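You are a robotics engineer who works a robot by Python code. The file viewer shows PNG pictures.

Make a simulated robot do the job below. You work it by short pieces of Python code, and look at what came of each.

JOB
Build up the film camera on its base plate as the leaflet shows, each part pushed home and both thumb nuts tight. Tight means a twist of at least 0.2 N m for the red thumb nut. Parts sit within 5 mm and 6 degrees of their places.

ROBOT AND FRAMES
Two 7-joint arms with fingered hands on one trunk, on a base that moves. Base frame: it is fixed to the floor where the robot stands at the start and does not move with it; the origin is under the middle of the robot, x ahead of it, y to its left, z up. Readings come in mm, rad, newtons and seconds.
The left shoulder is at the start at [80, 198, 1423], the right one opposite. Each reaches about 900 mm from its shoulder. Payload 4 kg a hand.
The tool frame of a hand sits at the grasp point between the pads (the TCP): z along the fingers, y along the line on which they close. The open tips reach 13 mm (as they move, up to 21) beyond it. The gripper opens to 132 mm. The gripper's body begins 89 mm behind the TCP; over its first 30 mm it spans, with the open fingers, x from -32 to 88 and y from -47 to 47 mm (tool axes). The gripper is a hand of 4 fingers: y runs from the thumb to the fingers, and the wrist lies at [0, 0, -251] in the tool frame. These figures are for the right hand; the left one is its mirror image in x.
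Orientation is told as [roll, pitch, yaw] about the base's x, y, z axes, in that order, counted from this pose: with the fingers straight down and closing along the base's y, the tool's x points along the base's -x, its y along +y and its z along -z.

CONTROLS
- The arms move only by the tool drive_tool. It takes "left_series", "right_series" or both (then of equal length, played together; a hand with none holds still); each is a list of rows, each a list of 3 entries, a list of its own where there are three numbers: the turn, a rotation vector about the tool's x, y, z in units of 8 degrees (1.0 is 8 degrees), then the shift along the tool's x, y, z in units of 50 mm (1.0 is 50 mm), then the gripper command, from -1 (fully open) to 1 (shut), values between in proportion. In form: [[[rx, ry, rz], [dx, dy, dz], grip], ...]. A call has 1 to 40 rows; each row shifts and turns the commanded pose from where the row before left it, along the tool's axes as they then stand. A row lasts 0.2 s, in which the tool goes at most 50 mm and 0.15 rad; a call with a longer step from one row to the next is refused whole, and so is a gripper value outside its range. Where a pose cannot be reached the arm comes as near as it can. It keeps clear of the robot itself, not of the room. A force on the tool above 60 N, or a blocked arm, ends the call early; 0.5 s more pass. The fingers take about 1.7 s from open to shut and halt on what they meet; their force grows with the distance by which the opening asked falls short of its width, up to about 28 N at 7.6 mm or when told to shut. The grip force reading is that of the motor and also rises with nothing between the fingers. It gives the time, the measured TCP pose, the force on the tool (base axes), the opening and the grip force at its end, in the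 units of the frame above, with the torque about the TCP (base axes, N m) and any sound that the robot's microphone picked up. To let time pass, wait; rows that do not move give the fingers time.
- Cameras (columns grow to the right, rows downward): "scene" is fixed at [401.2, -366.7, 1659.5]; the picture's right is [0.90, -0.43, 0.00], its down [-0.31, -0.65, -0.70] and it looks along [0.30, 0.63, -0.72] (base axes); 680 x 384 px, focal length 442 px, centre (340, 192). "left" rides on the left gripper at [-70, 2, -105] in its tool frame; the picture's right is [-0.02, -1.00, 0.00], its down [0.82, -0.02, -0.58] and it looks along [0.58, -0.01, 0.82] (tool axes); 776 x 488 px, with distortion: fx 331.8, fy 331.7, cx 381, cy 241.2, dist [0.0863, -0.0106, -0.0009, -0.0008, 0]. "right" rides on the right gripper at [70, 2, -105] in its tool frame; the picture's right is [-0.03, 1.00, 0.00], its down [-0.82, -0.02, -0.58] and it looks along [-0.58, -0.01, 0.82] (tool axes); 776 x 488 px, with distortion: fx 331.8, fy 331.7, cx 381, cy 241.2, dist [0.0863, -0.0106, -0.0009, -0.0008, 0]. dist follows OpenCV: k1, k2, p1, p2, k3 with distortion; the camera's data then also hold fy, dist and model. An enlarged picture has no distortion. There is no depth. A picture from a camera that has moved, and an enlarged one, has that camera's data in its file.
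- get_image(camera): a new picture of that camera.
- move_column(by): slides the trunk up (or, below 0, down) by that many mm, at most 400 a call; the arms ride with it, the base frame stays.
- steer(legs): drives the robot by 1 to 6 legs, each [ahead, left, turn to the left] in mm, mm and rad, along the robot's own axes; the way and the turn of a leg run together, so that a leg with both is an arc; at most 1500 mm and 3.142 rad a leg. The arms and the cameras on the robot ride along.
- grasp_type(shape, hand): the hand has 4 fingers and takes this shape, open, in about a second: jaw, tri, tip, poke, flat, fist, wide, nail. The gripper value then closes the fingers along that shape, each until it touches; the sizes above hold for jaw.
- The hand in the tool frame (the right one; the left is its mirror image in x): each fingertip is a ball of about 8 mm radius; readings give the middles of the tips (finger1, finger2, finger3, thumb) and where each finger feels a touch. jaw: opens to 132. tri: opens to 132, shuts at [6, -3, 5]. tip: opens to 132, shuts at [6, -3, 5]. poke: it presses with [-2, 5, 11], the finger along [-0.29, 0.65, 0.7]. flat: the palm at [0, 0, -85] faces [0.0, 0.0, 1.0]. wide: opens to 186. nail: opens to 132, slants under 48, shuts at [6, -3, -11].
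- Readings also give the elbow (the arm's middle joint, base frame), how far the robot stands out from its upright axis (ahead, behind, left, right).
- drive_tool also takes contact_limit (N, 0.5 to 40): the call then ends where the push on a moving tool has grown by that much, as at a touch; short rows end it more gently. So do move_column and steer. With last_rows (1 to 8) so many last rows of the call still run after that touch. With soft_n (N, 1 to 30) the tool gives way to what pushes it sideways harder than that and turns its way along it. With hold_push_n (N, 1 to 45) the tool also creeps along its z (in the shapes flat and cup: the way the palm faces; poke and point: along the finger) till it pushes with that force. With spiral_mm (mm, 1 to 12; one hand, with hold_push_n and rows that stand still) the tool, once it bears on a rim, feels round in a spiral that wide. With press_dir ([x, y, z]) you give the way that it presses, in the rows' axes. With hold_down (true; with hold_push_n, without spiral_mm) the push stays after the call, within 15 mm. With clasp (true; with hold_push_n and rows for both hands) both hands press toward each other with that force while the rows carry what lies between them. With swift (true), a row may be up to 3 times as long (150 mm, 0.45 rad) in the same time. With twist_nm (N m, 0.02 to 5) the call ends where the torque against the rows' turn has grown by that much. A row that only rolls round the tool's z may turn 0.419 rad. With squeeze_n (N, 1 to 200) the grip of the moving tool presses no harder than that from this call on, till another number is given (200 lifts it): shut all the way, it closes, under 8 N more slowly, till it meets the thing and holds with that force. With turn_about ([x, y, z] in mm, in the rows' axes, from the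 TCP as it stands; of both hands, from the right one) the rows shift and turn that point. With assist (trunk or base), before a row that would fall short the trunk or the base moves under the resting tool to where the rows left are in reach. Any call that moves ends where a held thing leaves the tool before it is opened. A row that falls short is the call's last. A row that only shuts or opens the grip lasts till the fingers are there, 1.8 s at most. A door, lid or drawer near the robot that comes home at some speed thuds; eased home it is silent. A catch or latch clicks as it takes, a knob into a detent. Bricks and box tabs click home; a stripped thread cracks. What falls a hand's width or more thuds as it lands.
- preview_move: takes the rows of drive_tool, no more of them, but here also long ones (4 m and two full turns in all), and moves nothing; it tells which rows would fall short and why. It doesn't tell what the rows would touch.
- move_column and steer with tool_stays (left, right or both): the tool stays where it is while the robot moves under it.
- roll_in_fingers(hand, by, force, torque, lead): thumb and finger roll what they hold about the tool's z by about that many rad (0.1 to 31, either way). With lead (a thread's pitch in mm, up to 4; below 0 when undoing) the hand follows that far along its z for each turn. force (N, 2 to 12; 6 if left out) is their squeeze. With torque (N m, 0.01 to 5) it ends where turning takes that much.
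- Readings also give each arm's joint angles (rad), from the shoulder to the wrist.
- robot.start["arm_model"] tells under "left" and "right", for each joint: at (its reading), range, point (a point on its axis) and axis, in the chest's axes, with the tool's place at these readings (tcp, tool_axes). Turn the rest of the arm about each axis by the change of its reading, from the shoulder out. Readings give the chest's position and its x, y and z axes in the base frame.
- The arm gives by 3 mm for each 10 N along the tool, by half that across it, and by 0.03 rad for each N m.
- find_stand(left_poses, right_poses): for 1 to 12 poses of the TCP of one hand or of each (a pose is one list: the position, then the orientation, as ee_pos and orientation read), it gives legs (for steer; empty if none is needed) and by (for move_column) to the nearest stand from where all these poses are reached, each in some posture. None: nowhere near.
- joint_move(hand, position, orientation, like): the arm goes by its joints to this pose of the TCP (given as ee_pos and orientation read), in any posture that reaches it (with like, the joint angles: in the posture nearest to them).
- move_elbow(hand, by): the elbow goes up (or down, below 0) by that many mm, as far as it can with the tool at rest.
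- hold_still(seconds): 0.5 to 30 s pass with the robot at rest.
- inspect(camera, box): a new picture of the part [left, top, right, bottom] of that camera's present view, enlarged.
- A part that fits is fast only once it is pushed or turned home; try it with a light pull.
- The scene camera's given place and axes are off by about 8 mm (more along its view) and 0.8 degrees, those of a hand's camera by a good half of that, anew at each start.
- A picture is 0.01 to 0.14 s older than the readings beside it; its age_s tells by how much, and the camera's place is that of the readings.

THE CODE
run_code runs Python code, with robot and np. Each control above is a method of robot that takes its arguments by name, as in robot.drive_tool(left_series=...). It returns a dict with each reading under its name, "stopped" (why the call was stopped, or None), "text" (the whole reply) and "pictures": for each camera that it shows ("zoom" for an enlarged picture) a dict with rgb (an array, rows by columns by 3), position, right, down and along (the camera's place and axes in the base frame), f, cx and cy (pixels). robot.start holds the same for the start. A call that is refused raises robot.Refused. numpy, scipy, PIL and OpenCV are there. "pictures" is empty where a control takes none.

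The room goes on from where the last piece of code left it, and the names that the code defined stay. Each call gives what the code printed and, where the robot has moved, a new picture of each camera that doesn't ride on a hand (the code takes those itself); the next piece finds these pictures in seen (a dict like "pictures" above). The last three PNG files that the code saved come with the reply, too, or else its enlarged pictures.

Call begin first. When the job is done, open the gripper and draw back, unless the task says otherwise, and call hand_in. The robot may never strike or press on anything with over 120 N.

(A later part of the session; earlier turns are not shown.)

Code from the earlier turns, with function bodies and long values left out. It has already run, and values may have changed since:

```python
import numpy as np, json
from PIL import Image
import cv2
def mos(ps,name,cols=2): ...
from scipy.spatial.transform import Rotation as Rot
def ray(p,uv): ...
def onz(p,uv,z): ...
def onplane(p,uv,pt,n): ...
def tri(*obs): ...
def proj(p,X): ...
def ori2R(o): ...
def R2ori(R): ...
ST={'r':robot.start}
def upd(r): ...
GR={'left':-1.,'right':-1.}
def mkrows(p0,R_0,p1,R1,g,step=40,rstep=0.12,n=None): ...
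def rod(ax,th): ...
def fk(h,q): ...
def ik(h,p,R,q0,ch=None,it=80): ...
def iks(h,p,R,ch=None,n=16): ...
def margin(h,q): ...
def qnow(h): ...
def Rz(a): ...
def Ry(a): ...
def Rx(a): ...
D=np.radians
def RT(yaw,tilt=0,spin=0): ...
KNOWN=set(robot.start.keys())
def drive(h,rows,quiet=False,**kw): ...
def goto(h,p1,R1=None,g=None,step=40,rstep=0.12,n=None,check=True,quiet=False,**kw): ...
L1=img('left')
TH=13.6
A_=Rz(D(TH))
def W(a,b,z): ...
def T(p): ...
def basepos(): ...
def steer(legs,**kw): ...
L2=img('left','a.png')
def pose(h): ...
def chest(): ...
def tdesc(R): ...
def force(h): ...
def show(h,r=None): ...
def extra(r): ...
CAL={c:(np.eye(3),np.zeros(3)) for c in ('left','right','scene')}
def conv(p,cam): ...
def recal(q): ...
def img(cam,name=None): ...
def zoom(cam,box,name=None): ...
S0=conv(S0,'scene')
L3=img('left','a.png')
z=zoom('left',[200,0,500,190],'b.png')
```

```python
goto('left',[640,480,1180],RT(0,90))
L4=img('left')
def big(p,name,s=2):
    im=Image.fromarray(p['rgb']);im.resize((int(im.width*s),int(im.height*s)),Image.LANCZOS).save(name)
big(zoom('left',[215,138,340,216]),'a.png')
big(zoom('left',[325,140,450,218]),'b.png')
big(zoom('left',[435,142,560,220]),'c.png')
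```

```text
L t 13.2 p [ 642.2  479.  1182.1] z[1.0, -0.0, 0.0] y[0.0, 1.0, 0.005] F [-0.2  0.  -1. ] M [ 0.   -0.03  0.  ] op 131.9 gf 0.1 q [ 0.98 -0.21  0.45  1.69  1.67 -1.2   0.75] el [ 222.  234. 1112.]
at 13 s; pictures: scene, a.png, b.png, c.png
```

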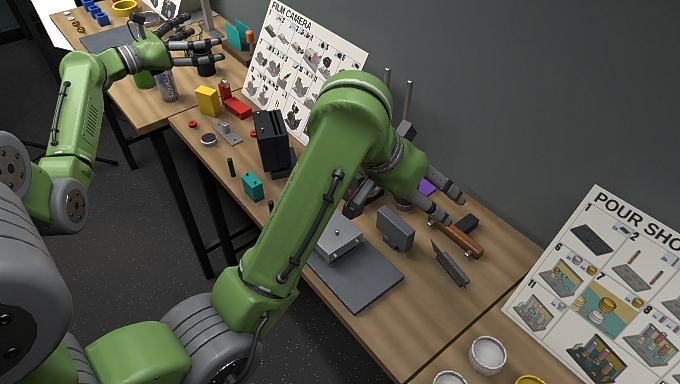

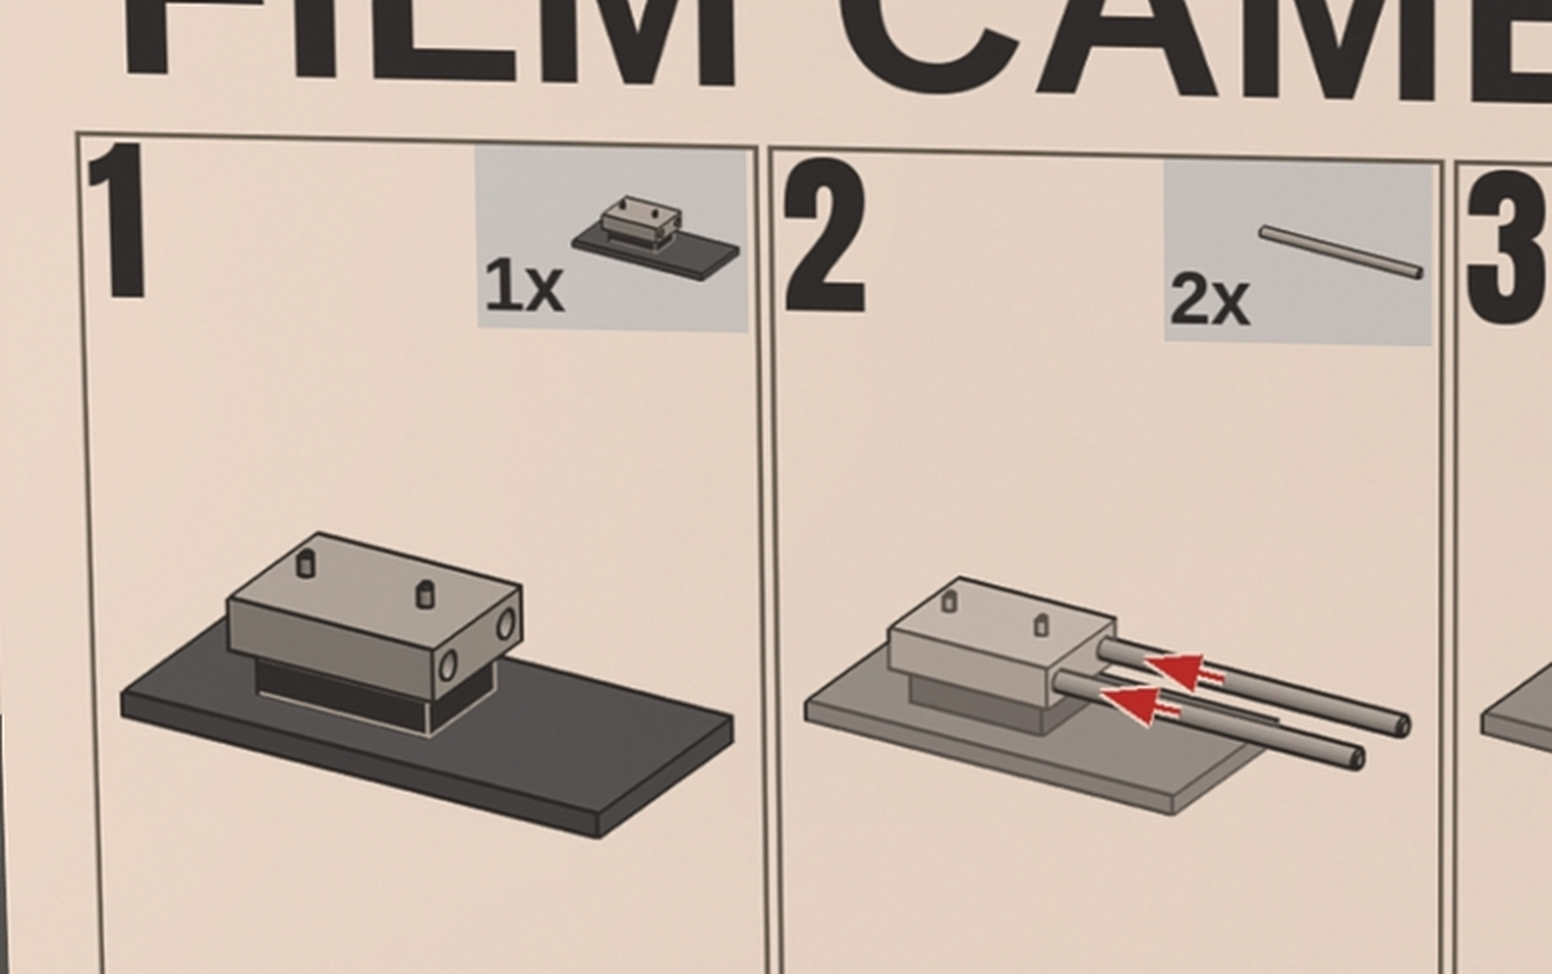

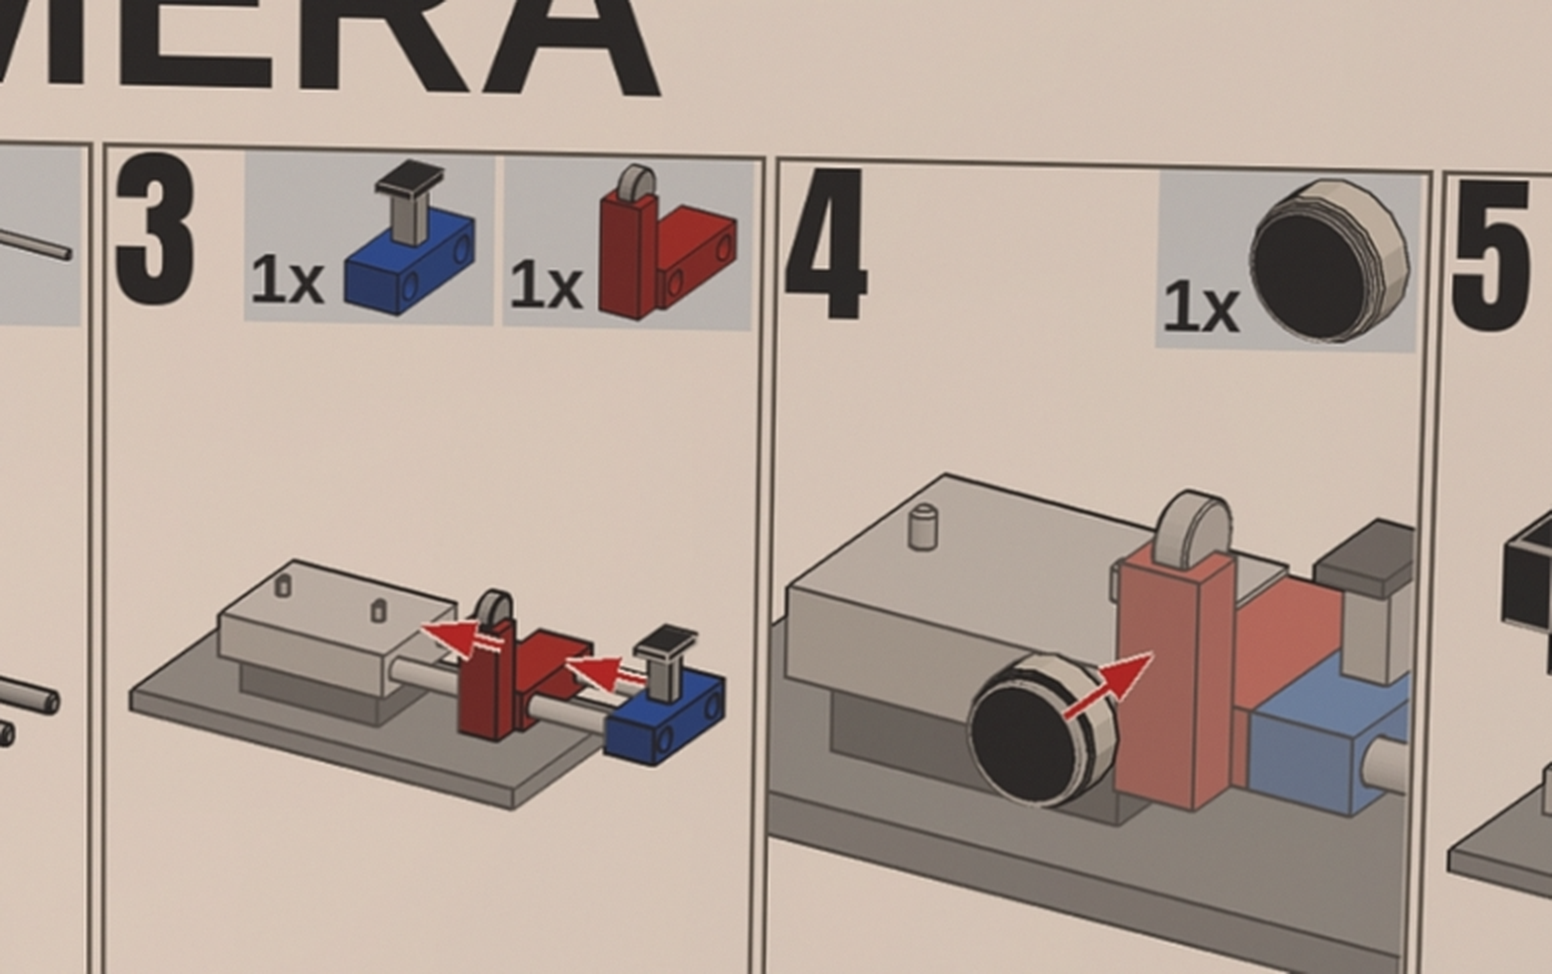

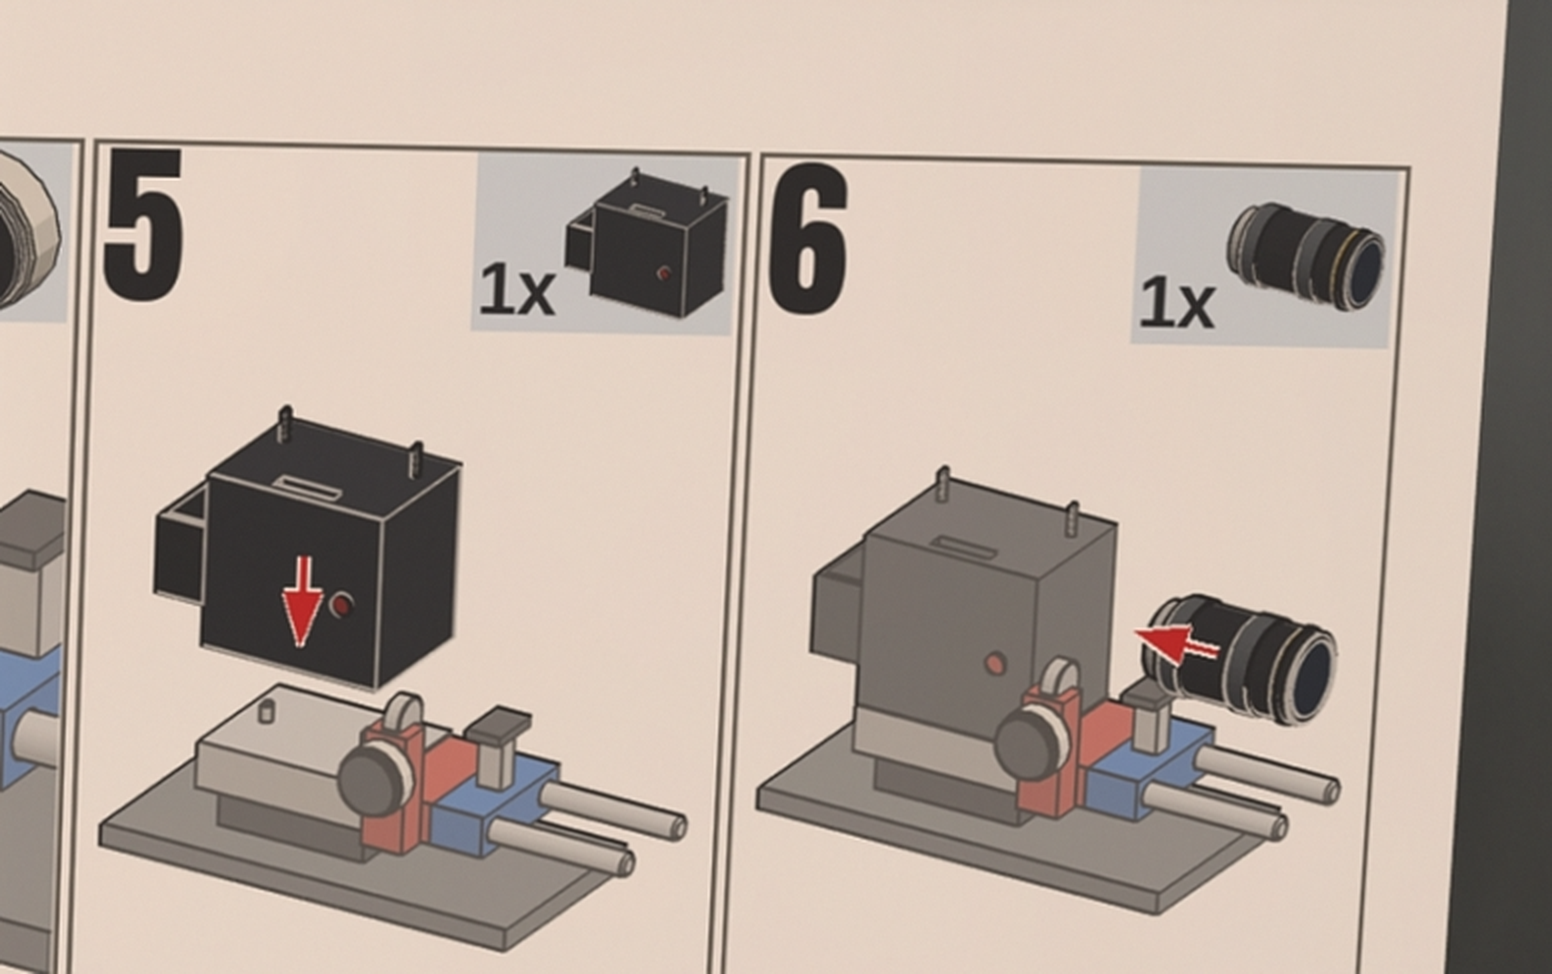

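```python
big(zoom('left',[220,210,345,288]),'a.png')
big(zoom('left',[325,212,450,290]),'b.png')
big(zoom('left',[435,214,560,292]),'c.png')
```

```text
at 13 s; pictures: a.png, b.png, c.png
```

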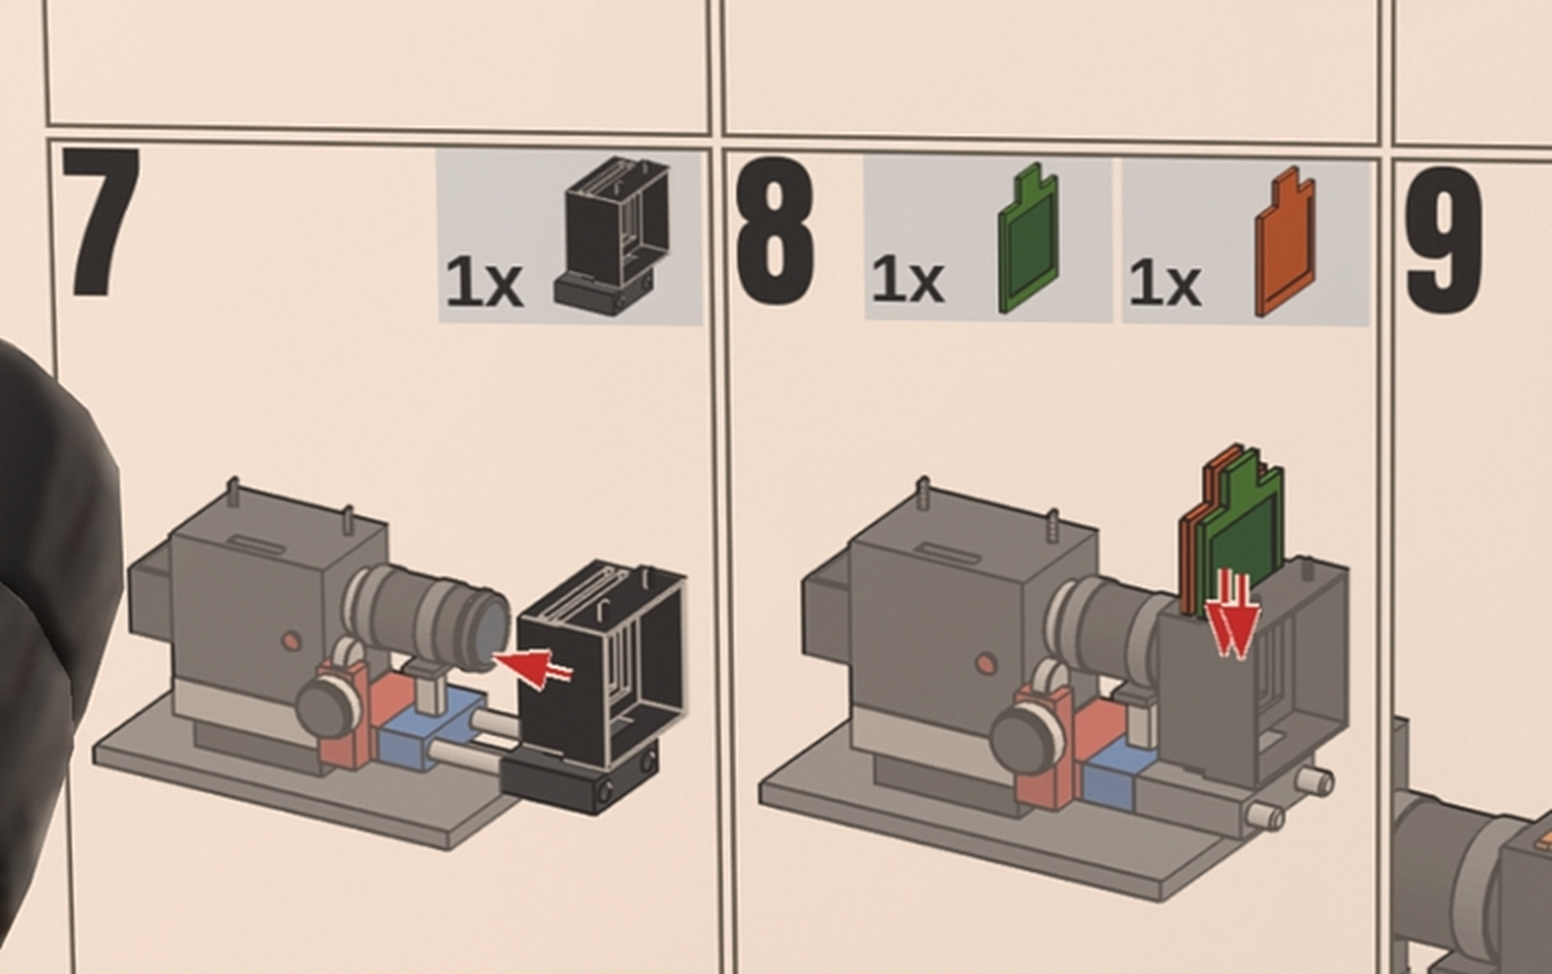

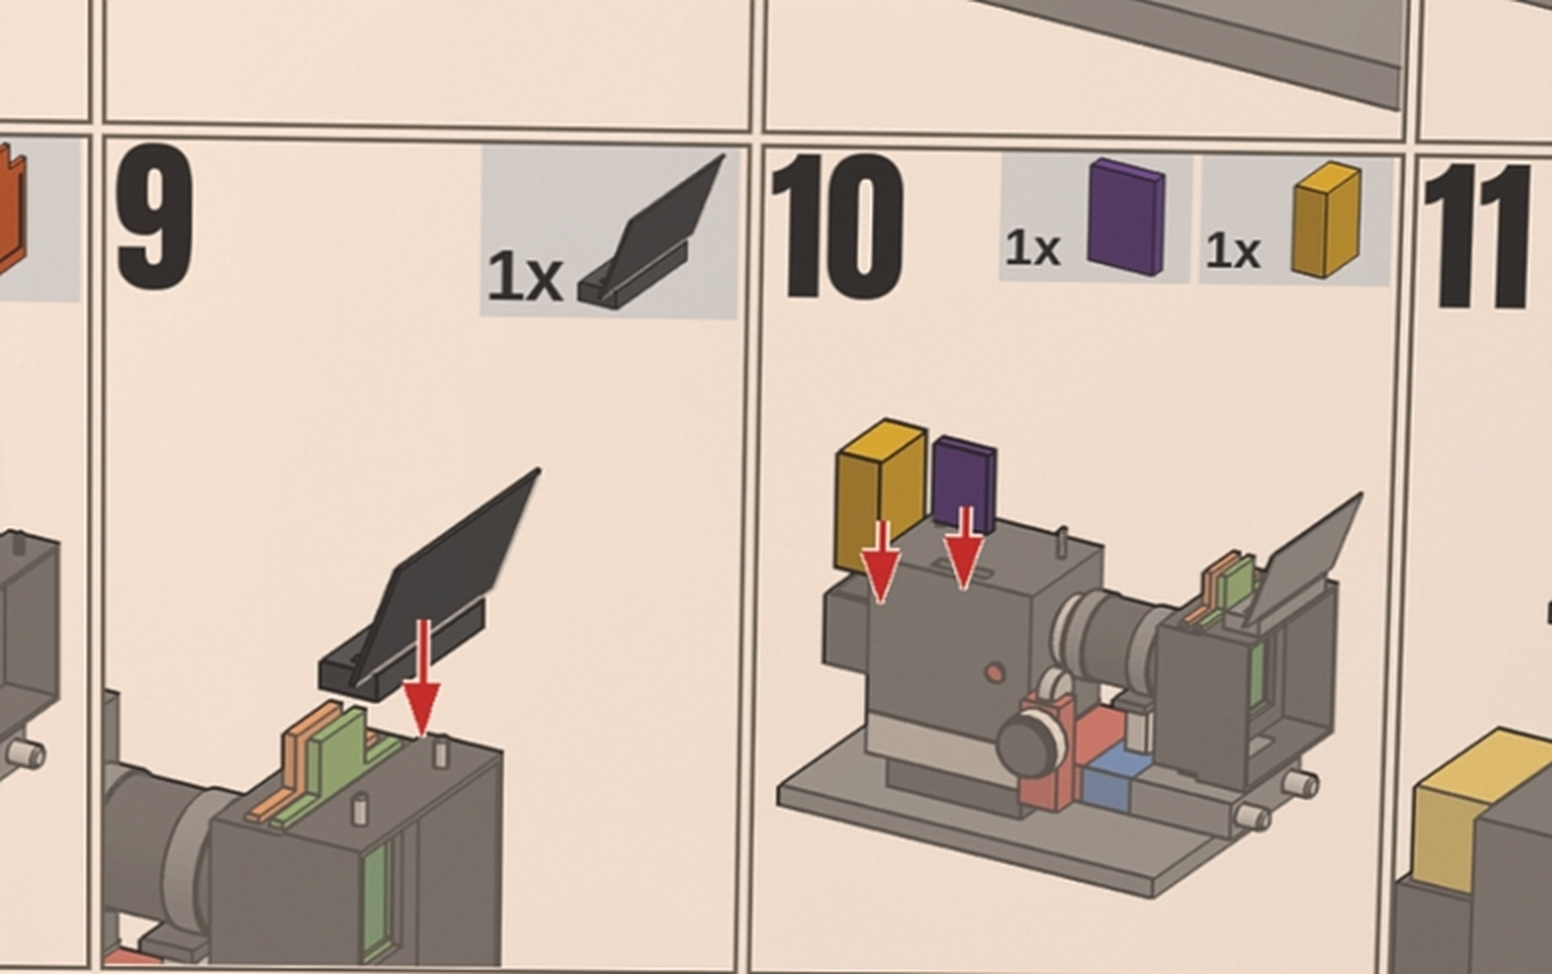

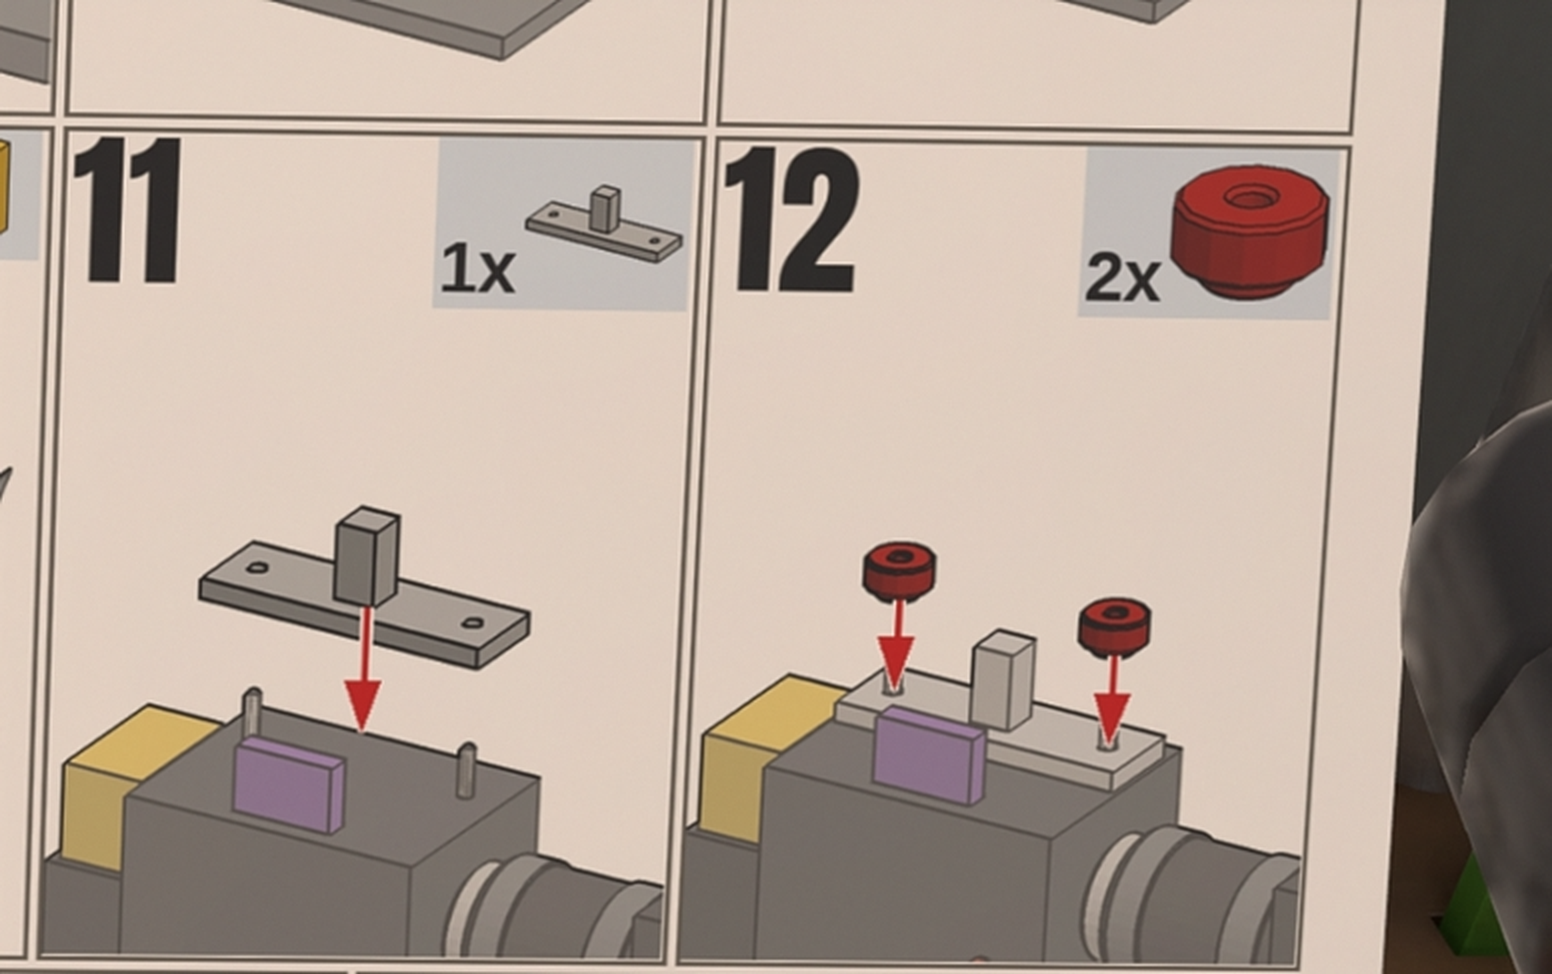

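```python
big(zoom('left',[220,280,345,358]),'a.png')
big(zoom('left',[335,280,460,358]),'b.png')
big(zoom('left',[435,280,560,358]),'c.png')
```

```text
at 13 s; pictures: a.png, b.png, c.png
```

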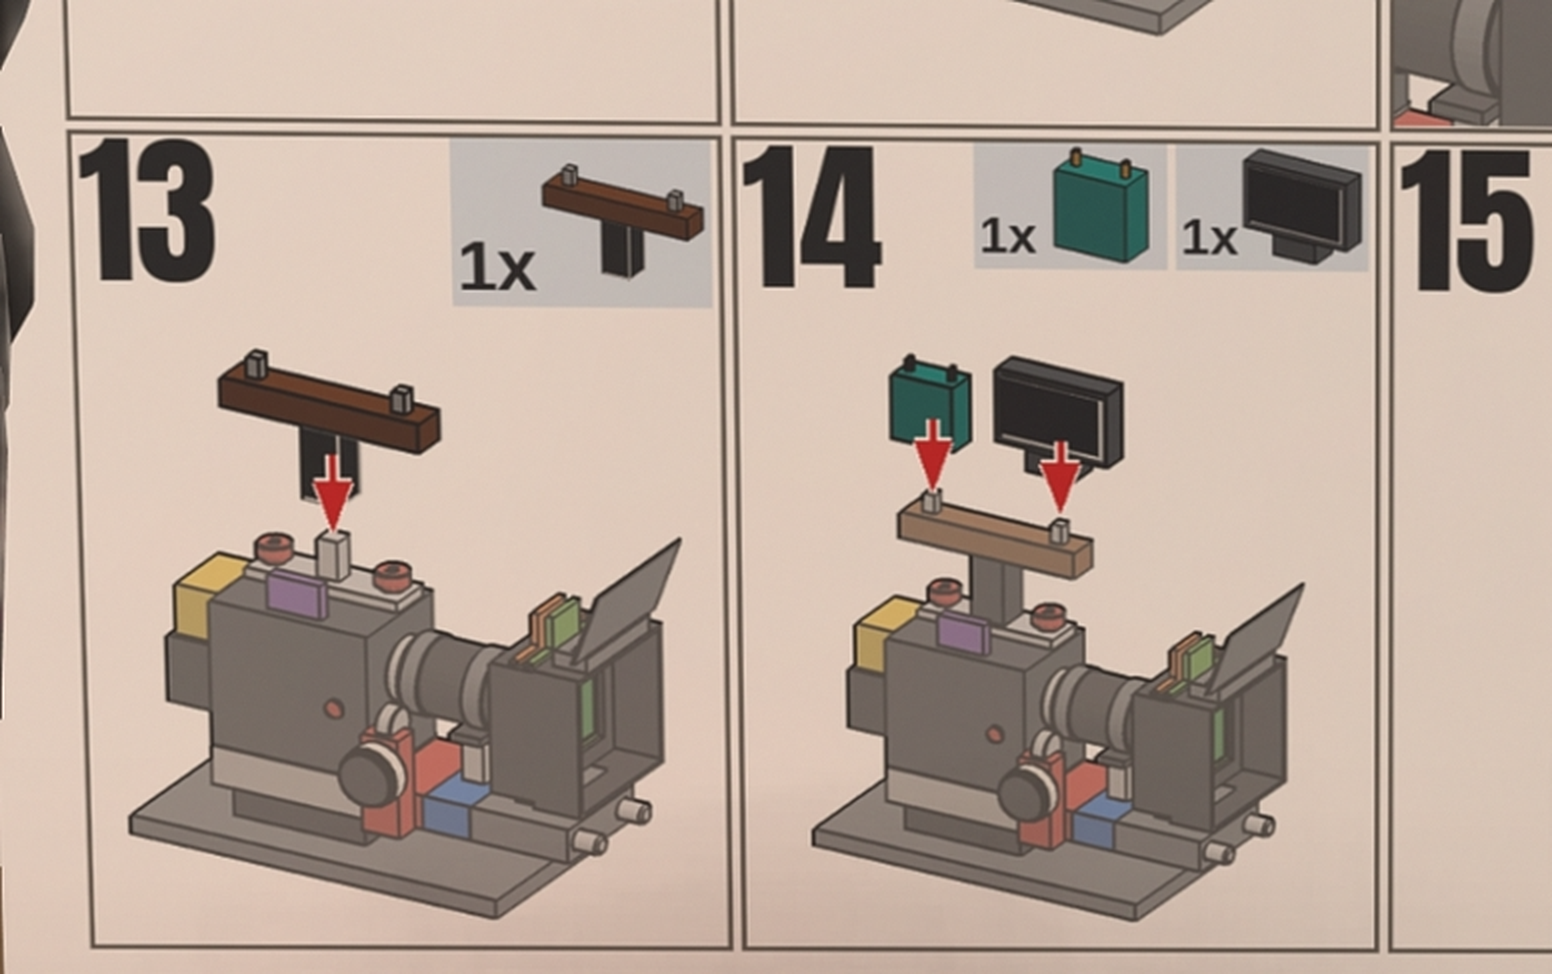

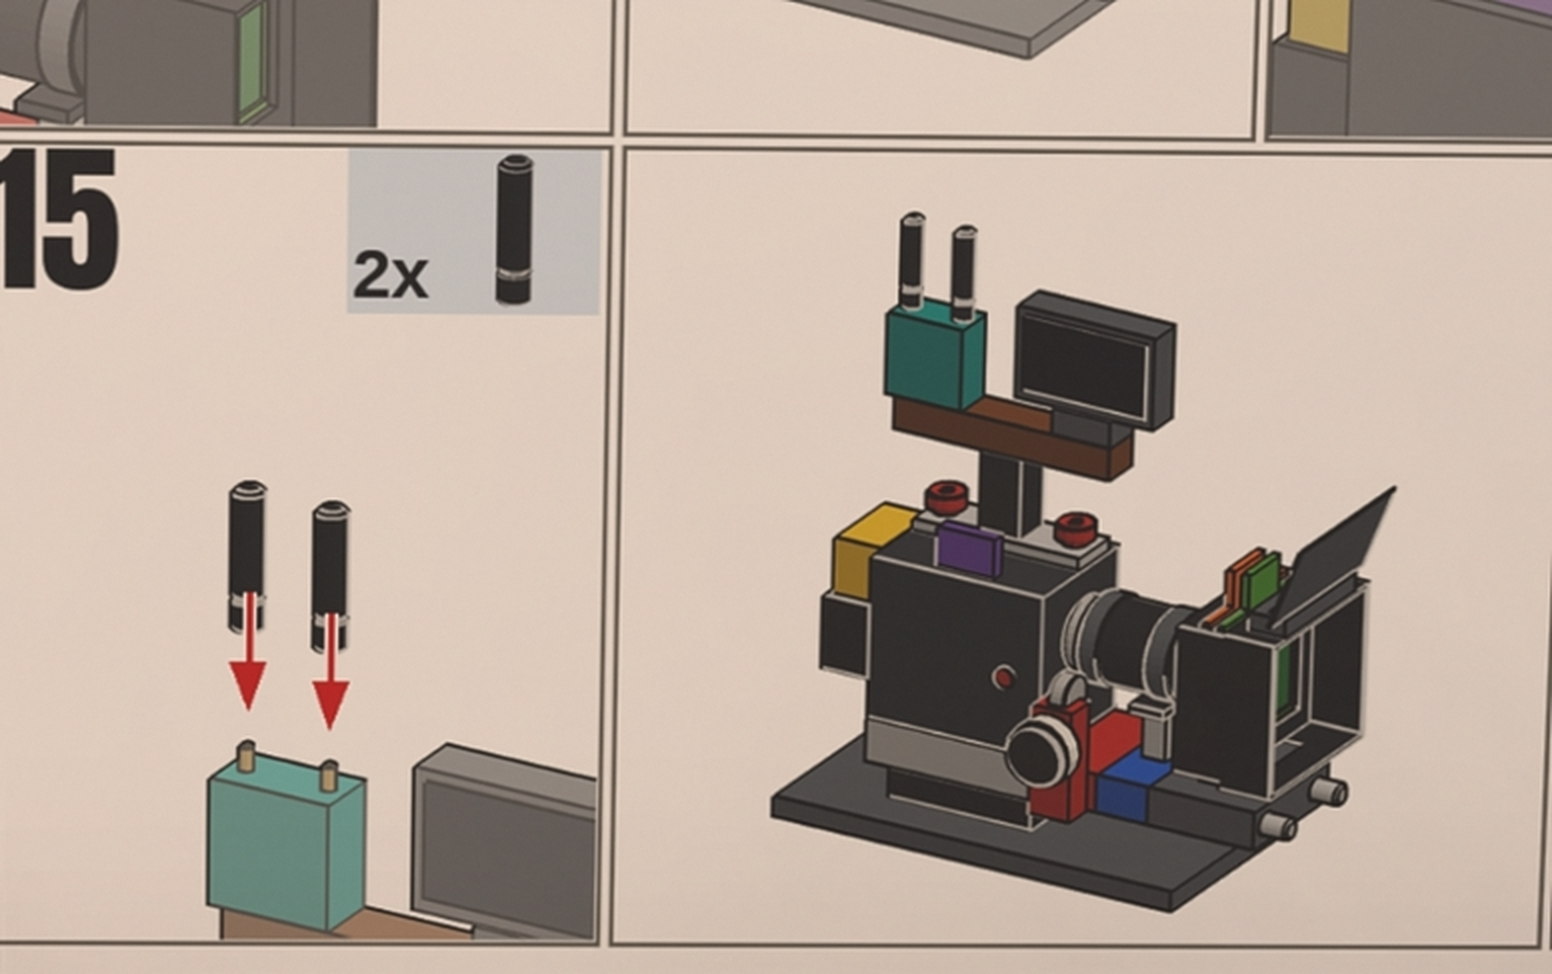

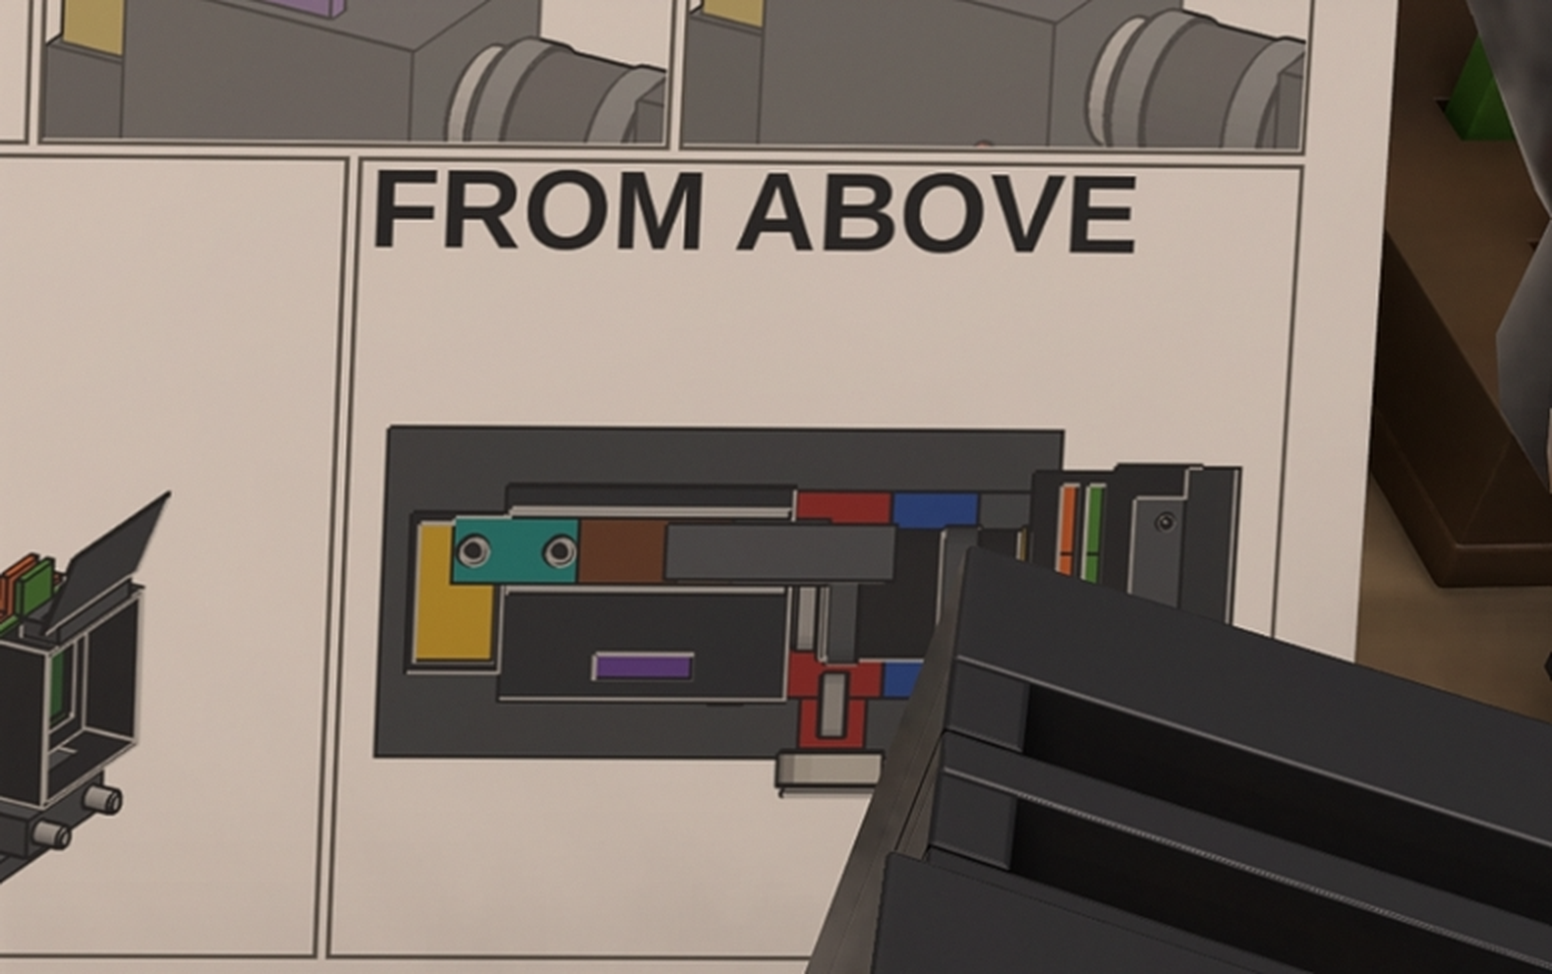

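```python
def gray(p): return cv2.cvtColor(p['rgb'],cv2.COLOR_RGB2GRAY)
ref=zoom('left',[260,140,520,303]);g0=gray(ref).astype(np.float32)
print(pose('left')[0],ref['f'])
def shift(g0,g1):
    w=np.eye(2,3,dtype=np.float32)
    cc,w=cv2.findTransformECC(cv2.GaussianBlur(g0,(0,0),2),cv2.GaussianBlur(g1,(0,0),2),w,cv2.MOTION_AFFINE)
    c=np.array([388,243,1.]);return (w@c-c[:2]),np.degrees(w[1,0]-w[0,1])/2,(w[0,0]+w[1,1])/2
for i in range(6):
    ax=np.eye(3)[i%3]*0.4*(-1)
    drive('left',[[[0,0,0],list(ax),-1]],quiet=True)
    drive('left',[[[0,0,0],list(-ax),-1]],quiet=True)
    z=zoom('left',[260,140,520,303]);p,R=pose('left')
    print(p,Rot.from_matrix(R@RT(0,90).T).as_rotvec()*1000,shift(g0,gray(z).astype(np.float32)),chest()[0])
```

```text
[ 642.24  479.01 1182.1 ] 998.1
[ 640.01  479.55 1184.2 ] [ 4.77 -0.45 -1.36] (array([2.04, 3.19]), np.float32(0.0117120845), np.float32(0.9941476)) [ 122.7     0.67 1428.6 ]
[ 640.33  479.17 1183.  ] [ 4.74 -0.7   0.64] (array([1.53, 1.17]), np.float32(0.006494093), np.float32(0.9949549)) [ 122.07    0.2  1427.8 ]
[ 642.02  480.2  1180.7 ] [ 5.79 -0.27  0.64] (array([ 4.11, -3.5 ]), np.float32(0.040858675), np.float32(1.0013692)) [ 121.44    0.56 1428.9 ]
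[ 640.34  480.09 1183.6 ] [ 6.63 -1.47  1.64] (array([5.57, 0.72]), np.float32(0.0049835793), np.float32(0.9976661)) [ 121.15    0.63 1428.9 ]
[ 639.55  479.36 1183.6 ] [ 3.69 -0.89  0.64] (array([ 0.5 , -0.82]), np.float32(-0.024744151), np.float32(0.9929534)) [ 122.29   -0.16 1429.1 ]
[ 641.2   479.37 1183.7 ] [ 4.79 -0.32  0.64] (array([4.73, 1.14]), np.float32(0.018214578), np.float32(0.99627286)) [ 122.57    1.42 1428.4 ]
at 23 s; pictures: scene, 060_zoom.png, 063_zoom.png, 066_zoom.png
```

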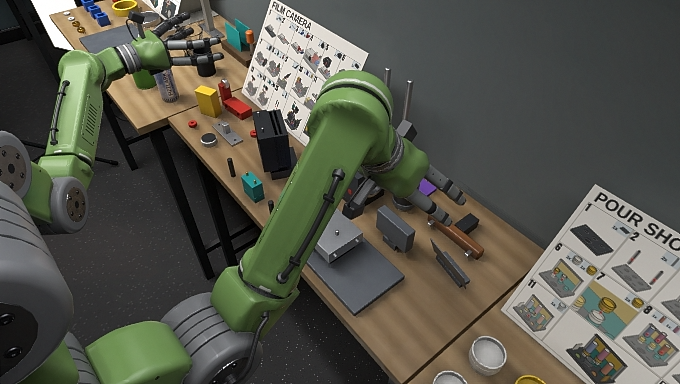

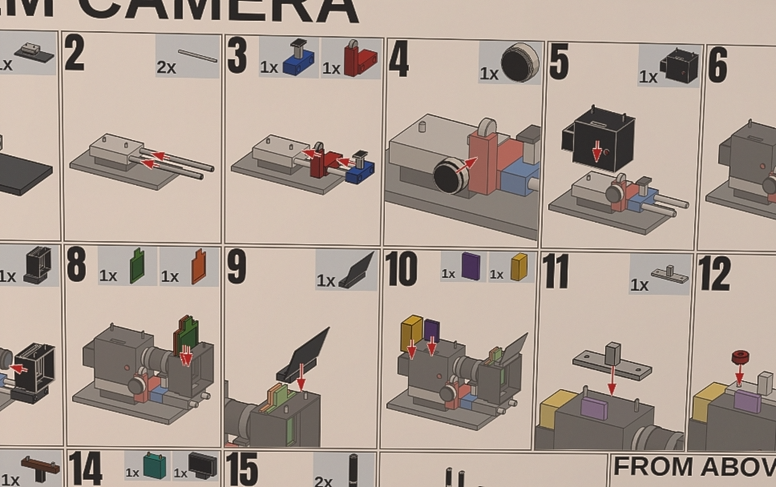

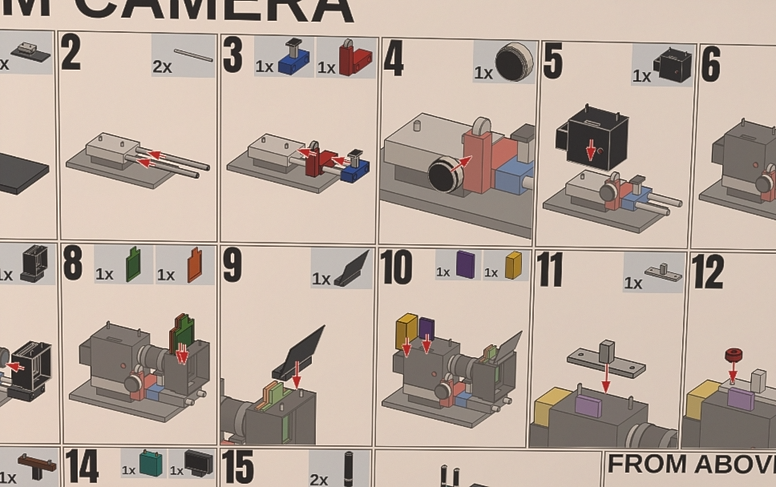

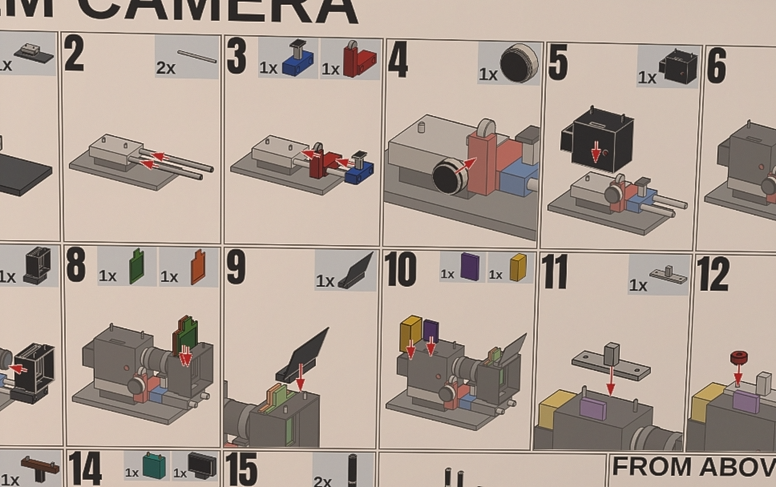

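```python
CMD={h:pose(h) for h in ('left','right')}
def sync(h=None):
    for k in ([h] if h else ['left','right']): CMD[k]=pose(k)
def integ(p,R,rows):
    p=p.copy()
    for r in rows:
        p=p+R@np.array(r[1])*50;R=R@Rot.from_rotvec(np.array(r[0])*D(8)).as_matrix()
    return p,R
def drive(h,rows,quiet=False,**kw):
    r=upd(robot.drive_tool(**{h+'_series':rows},**kw))
    GR[h]=rows[-1][2]
    p,R=integ(*CMD[h],rows);pm,Rm=pose(h)
    if r['stopped'] or any(k in kw for k in ('hold_push_n','soft_n','turn_about','assist')) or np.linalg.norm(p-pm)>12: sync(h)
    else: CMD[h]=(p,R)
    if not quiet or r['stopped']: show(h);extra(r)
    return r
def goto(h,p1=None,R1=None,g=None,step=40,rstep=0.12,n=None,check=True,quiet=False,**kw):
    p,R=CMD[h]
    if p1 is None:p1=p
    if R1 is None:R1=R
    if g is None:g=GR[h]
    rows=mkrows(p,R,p1,R1,g,step,rstep,n)
    if check:
        pv=robot.preview_move(**{h+'_series':rows})
        if 'fall short' in pv['text']:
            raise RuntimeError(pv['text'].split('\n')[0])
    return drive(h,rows,quiet,**kw)
def steer(legs,**kw):
    b0=chest()
    r=upd(robot.steer(legs=legs,**kw));print('base',basepos(),r['stopped'],'chest',T(r['chest position']));sync();return r
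def tiny(): Image.new('RGB',(8,8)).save('t.png')
goto('right',[600,-380,1200],RT(0,45))
SV=[]
def survey(h,poses):
    for p,o in poses:
        try: goto(h,p,RT(*o),quiet=True)
        except RuntimeError as e: print('skip',p,o,str(e)[:150]);continue
        upd(robot.hold_still(seconds=0.5))
        SV.append(img(h))
survey('left',[([640,480,1180],(0,90,0)),([680,600,1180],(-10,70,0)),([700,560,1180],(0,45,0)),([720,450,1180],(0,60,30)),([720,400,1180],(0,60,60)),([700,350,1180],(10,75,-40)),([700,330,1180],(10,60,-70)),([740,300,1190],(0,40,0)),([760,180,1200],(0,50,0)),([720,200,1190],(25,75,0)),([760,60,1200],(-15,50,0)),([740,-40,1180],(-25,45,0)),([680,60,1160],(-20,35,0))])
mos([cv2.resize(p['rgb'],(388,244),interpolation=cv2.INTER_AREA) for p in SV],'a.png',4)
```

```text
R t 24.4 p [ 597.8 -380.9 1197.6] z[0.711, 0.005, -0.703] y[-0.005, 1.0, 0.002] F [ 0.9 -0.3  0.1] M [0.01 0.03 0.02] op 131.8 gf 0.0 q [ 0.7  -0.28  0.88  1.92  2.79  2.31  0.32] el [ 259. -247. 1148.]
at 55 s; pictures: scene, a.png
```

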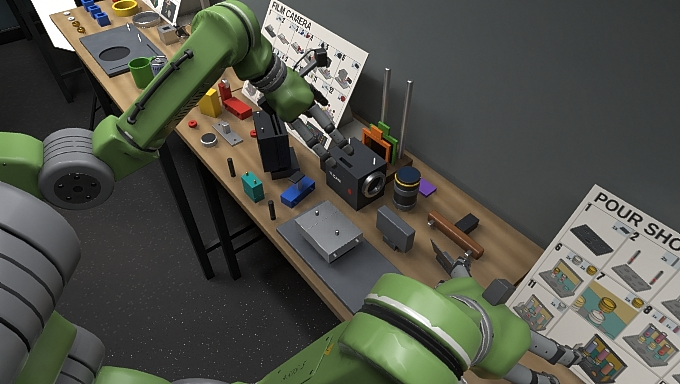

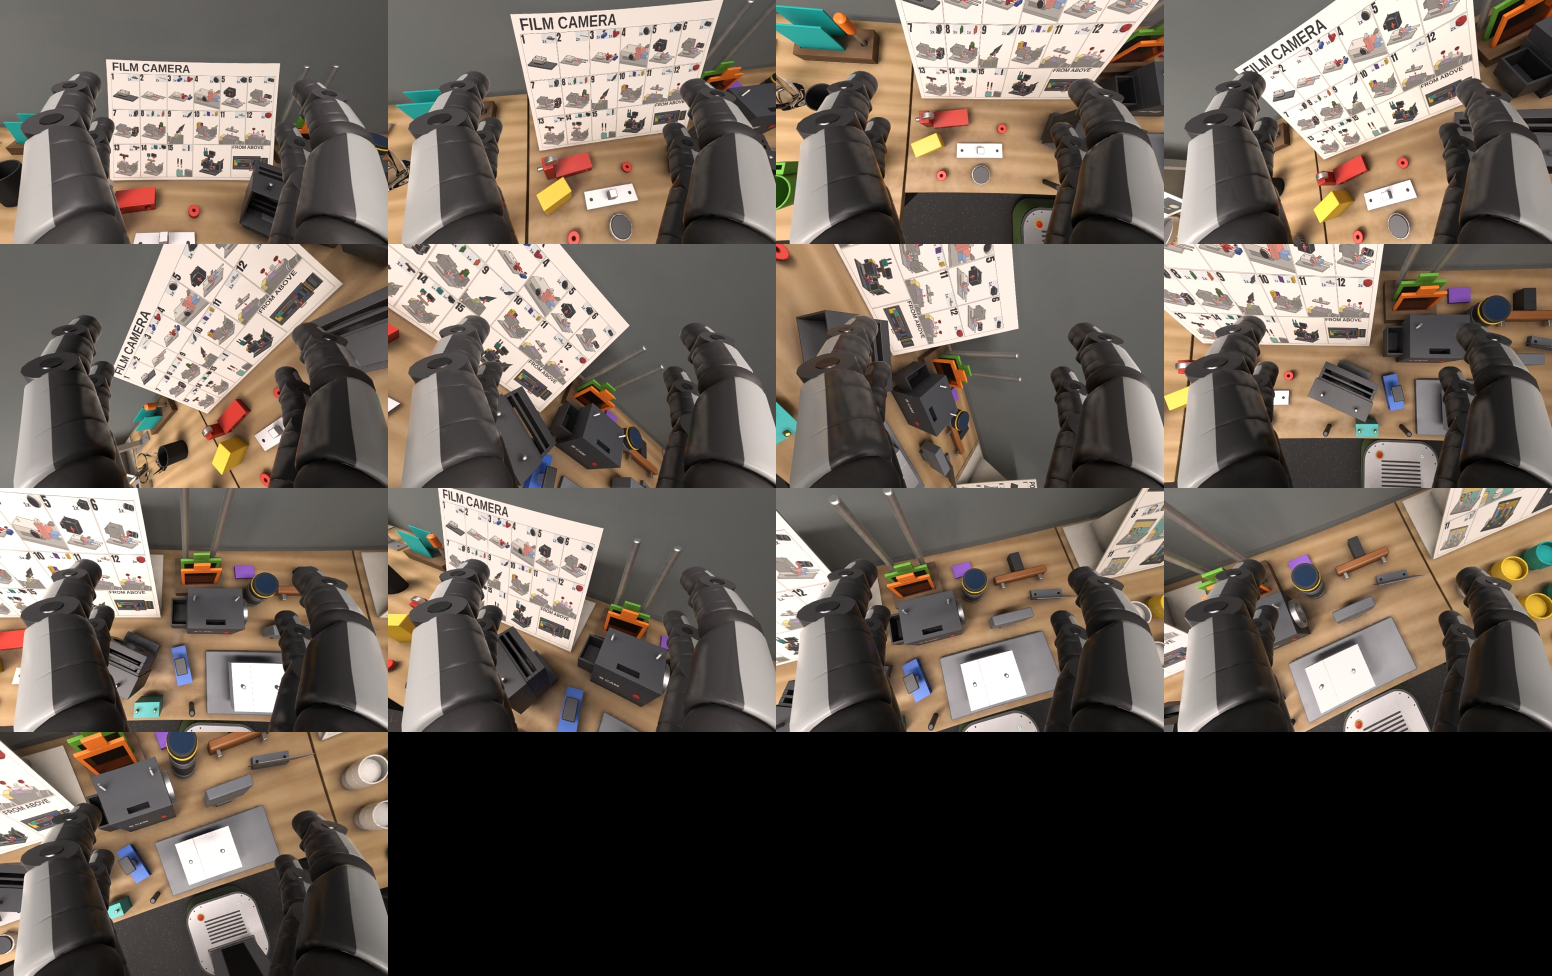

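```python
goto('left',[600,400,1220],RT(0,60))
steer([[0,400,0]])
goto('right',[660,200,1200],RT(0,60))
print(ST['r']["right joints allow a turn about the tool's z of"])
n0=len(SV)
survey('right',[([680,330,1230],(0,20,0)),([700,400,1200],(0,35,-40)),([700,350,1180],(10,60,-80)),([700,350,1180],(10,70,-130)),([680,400,1180],(10,85,-180)),([720,450,1180],(10,55,-180)),([720,250,1180],(20,65,-200)),([720,450,1180],(0,55,-150)),([740,330,1180],(0,40,-180)),([700,330,1180],(10,60,-100))])
mos([cv2.resize(p['rgb'],(388,244),interpolation=cv2.INTER_AREA) for p in SV[n0:]],'a.png',4)
```

```text
L t 57.8 p [ 600.   400.2 1215.5] z[0.862, 0.001, -0.507] y[0.0, 1.0, 0.003] F [0.2 0.5 0. ] M [0.01 0.04 0.  ] op 131.9 gf 0.0 q [ 0.84 -0.67  1.26  1.7   1.25 -1.77  1.52] el [ 214.  210. 1170.] 
base [119.8  409.72  -0.31] None chest [ 122.7   405.11 1419.2 ]
R t 62.8 p [ 658.1  198.5 1200.8] z[0.865, 0.0, -0.501] y[0.001, 1.0, 0.002] F [-0.1  0.2  0. ] M [-0.02 -0.01 -0.04] op 131.8 gf 0.1 q [ 0.03 -0.33  0.58  2.23  2.64  1.73  1.02] el [ 224.  206. 1110.] 
[1.92, -4.014]
skip [720, 250, 1180] (20, 65, -200) right hand would fall short: row 4, 5 (row 4: joint 5 at its end (1 is at the shoulder); short by 17.0 mm and 0.035 rad; another posture of the arm re
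at 85 s; pictures: scene, a.png
```

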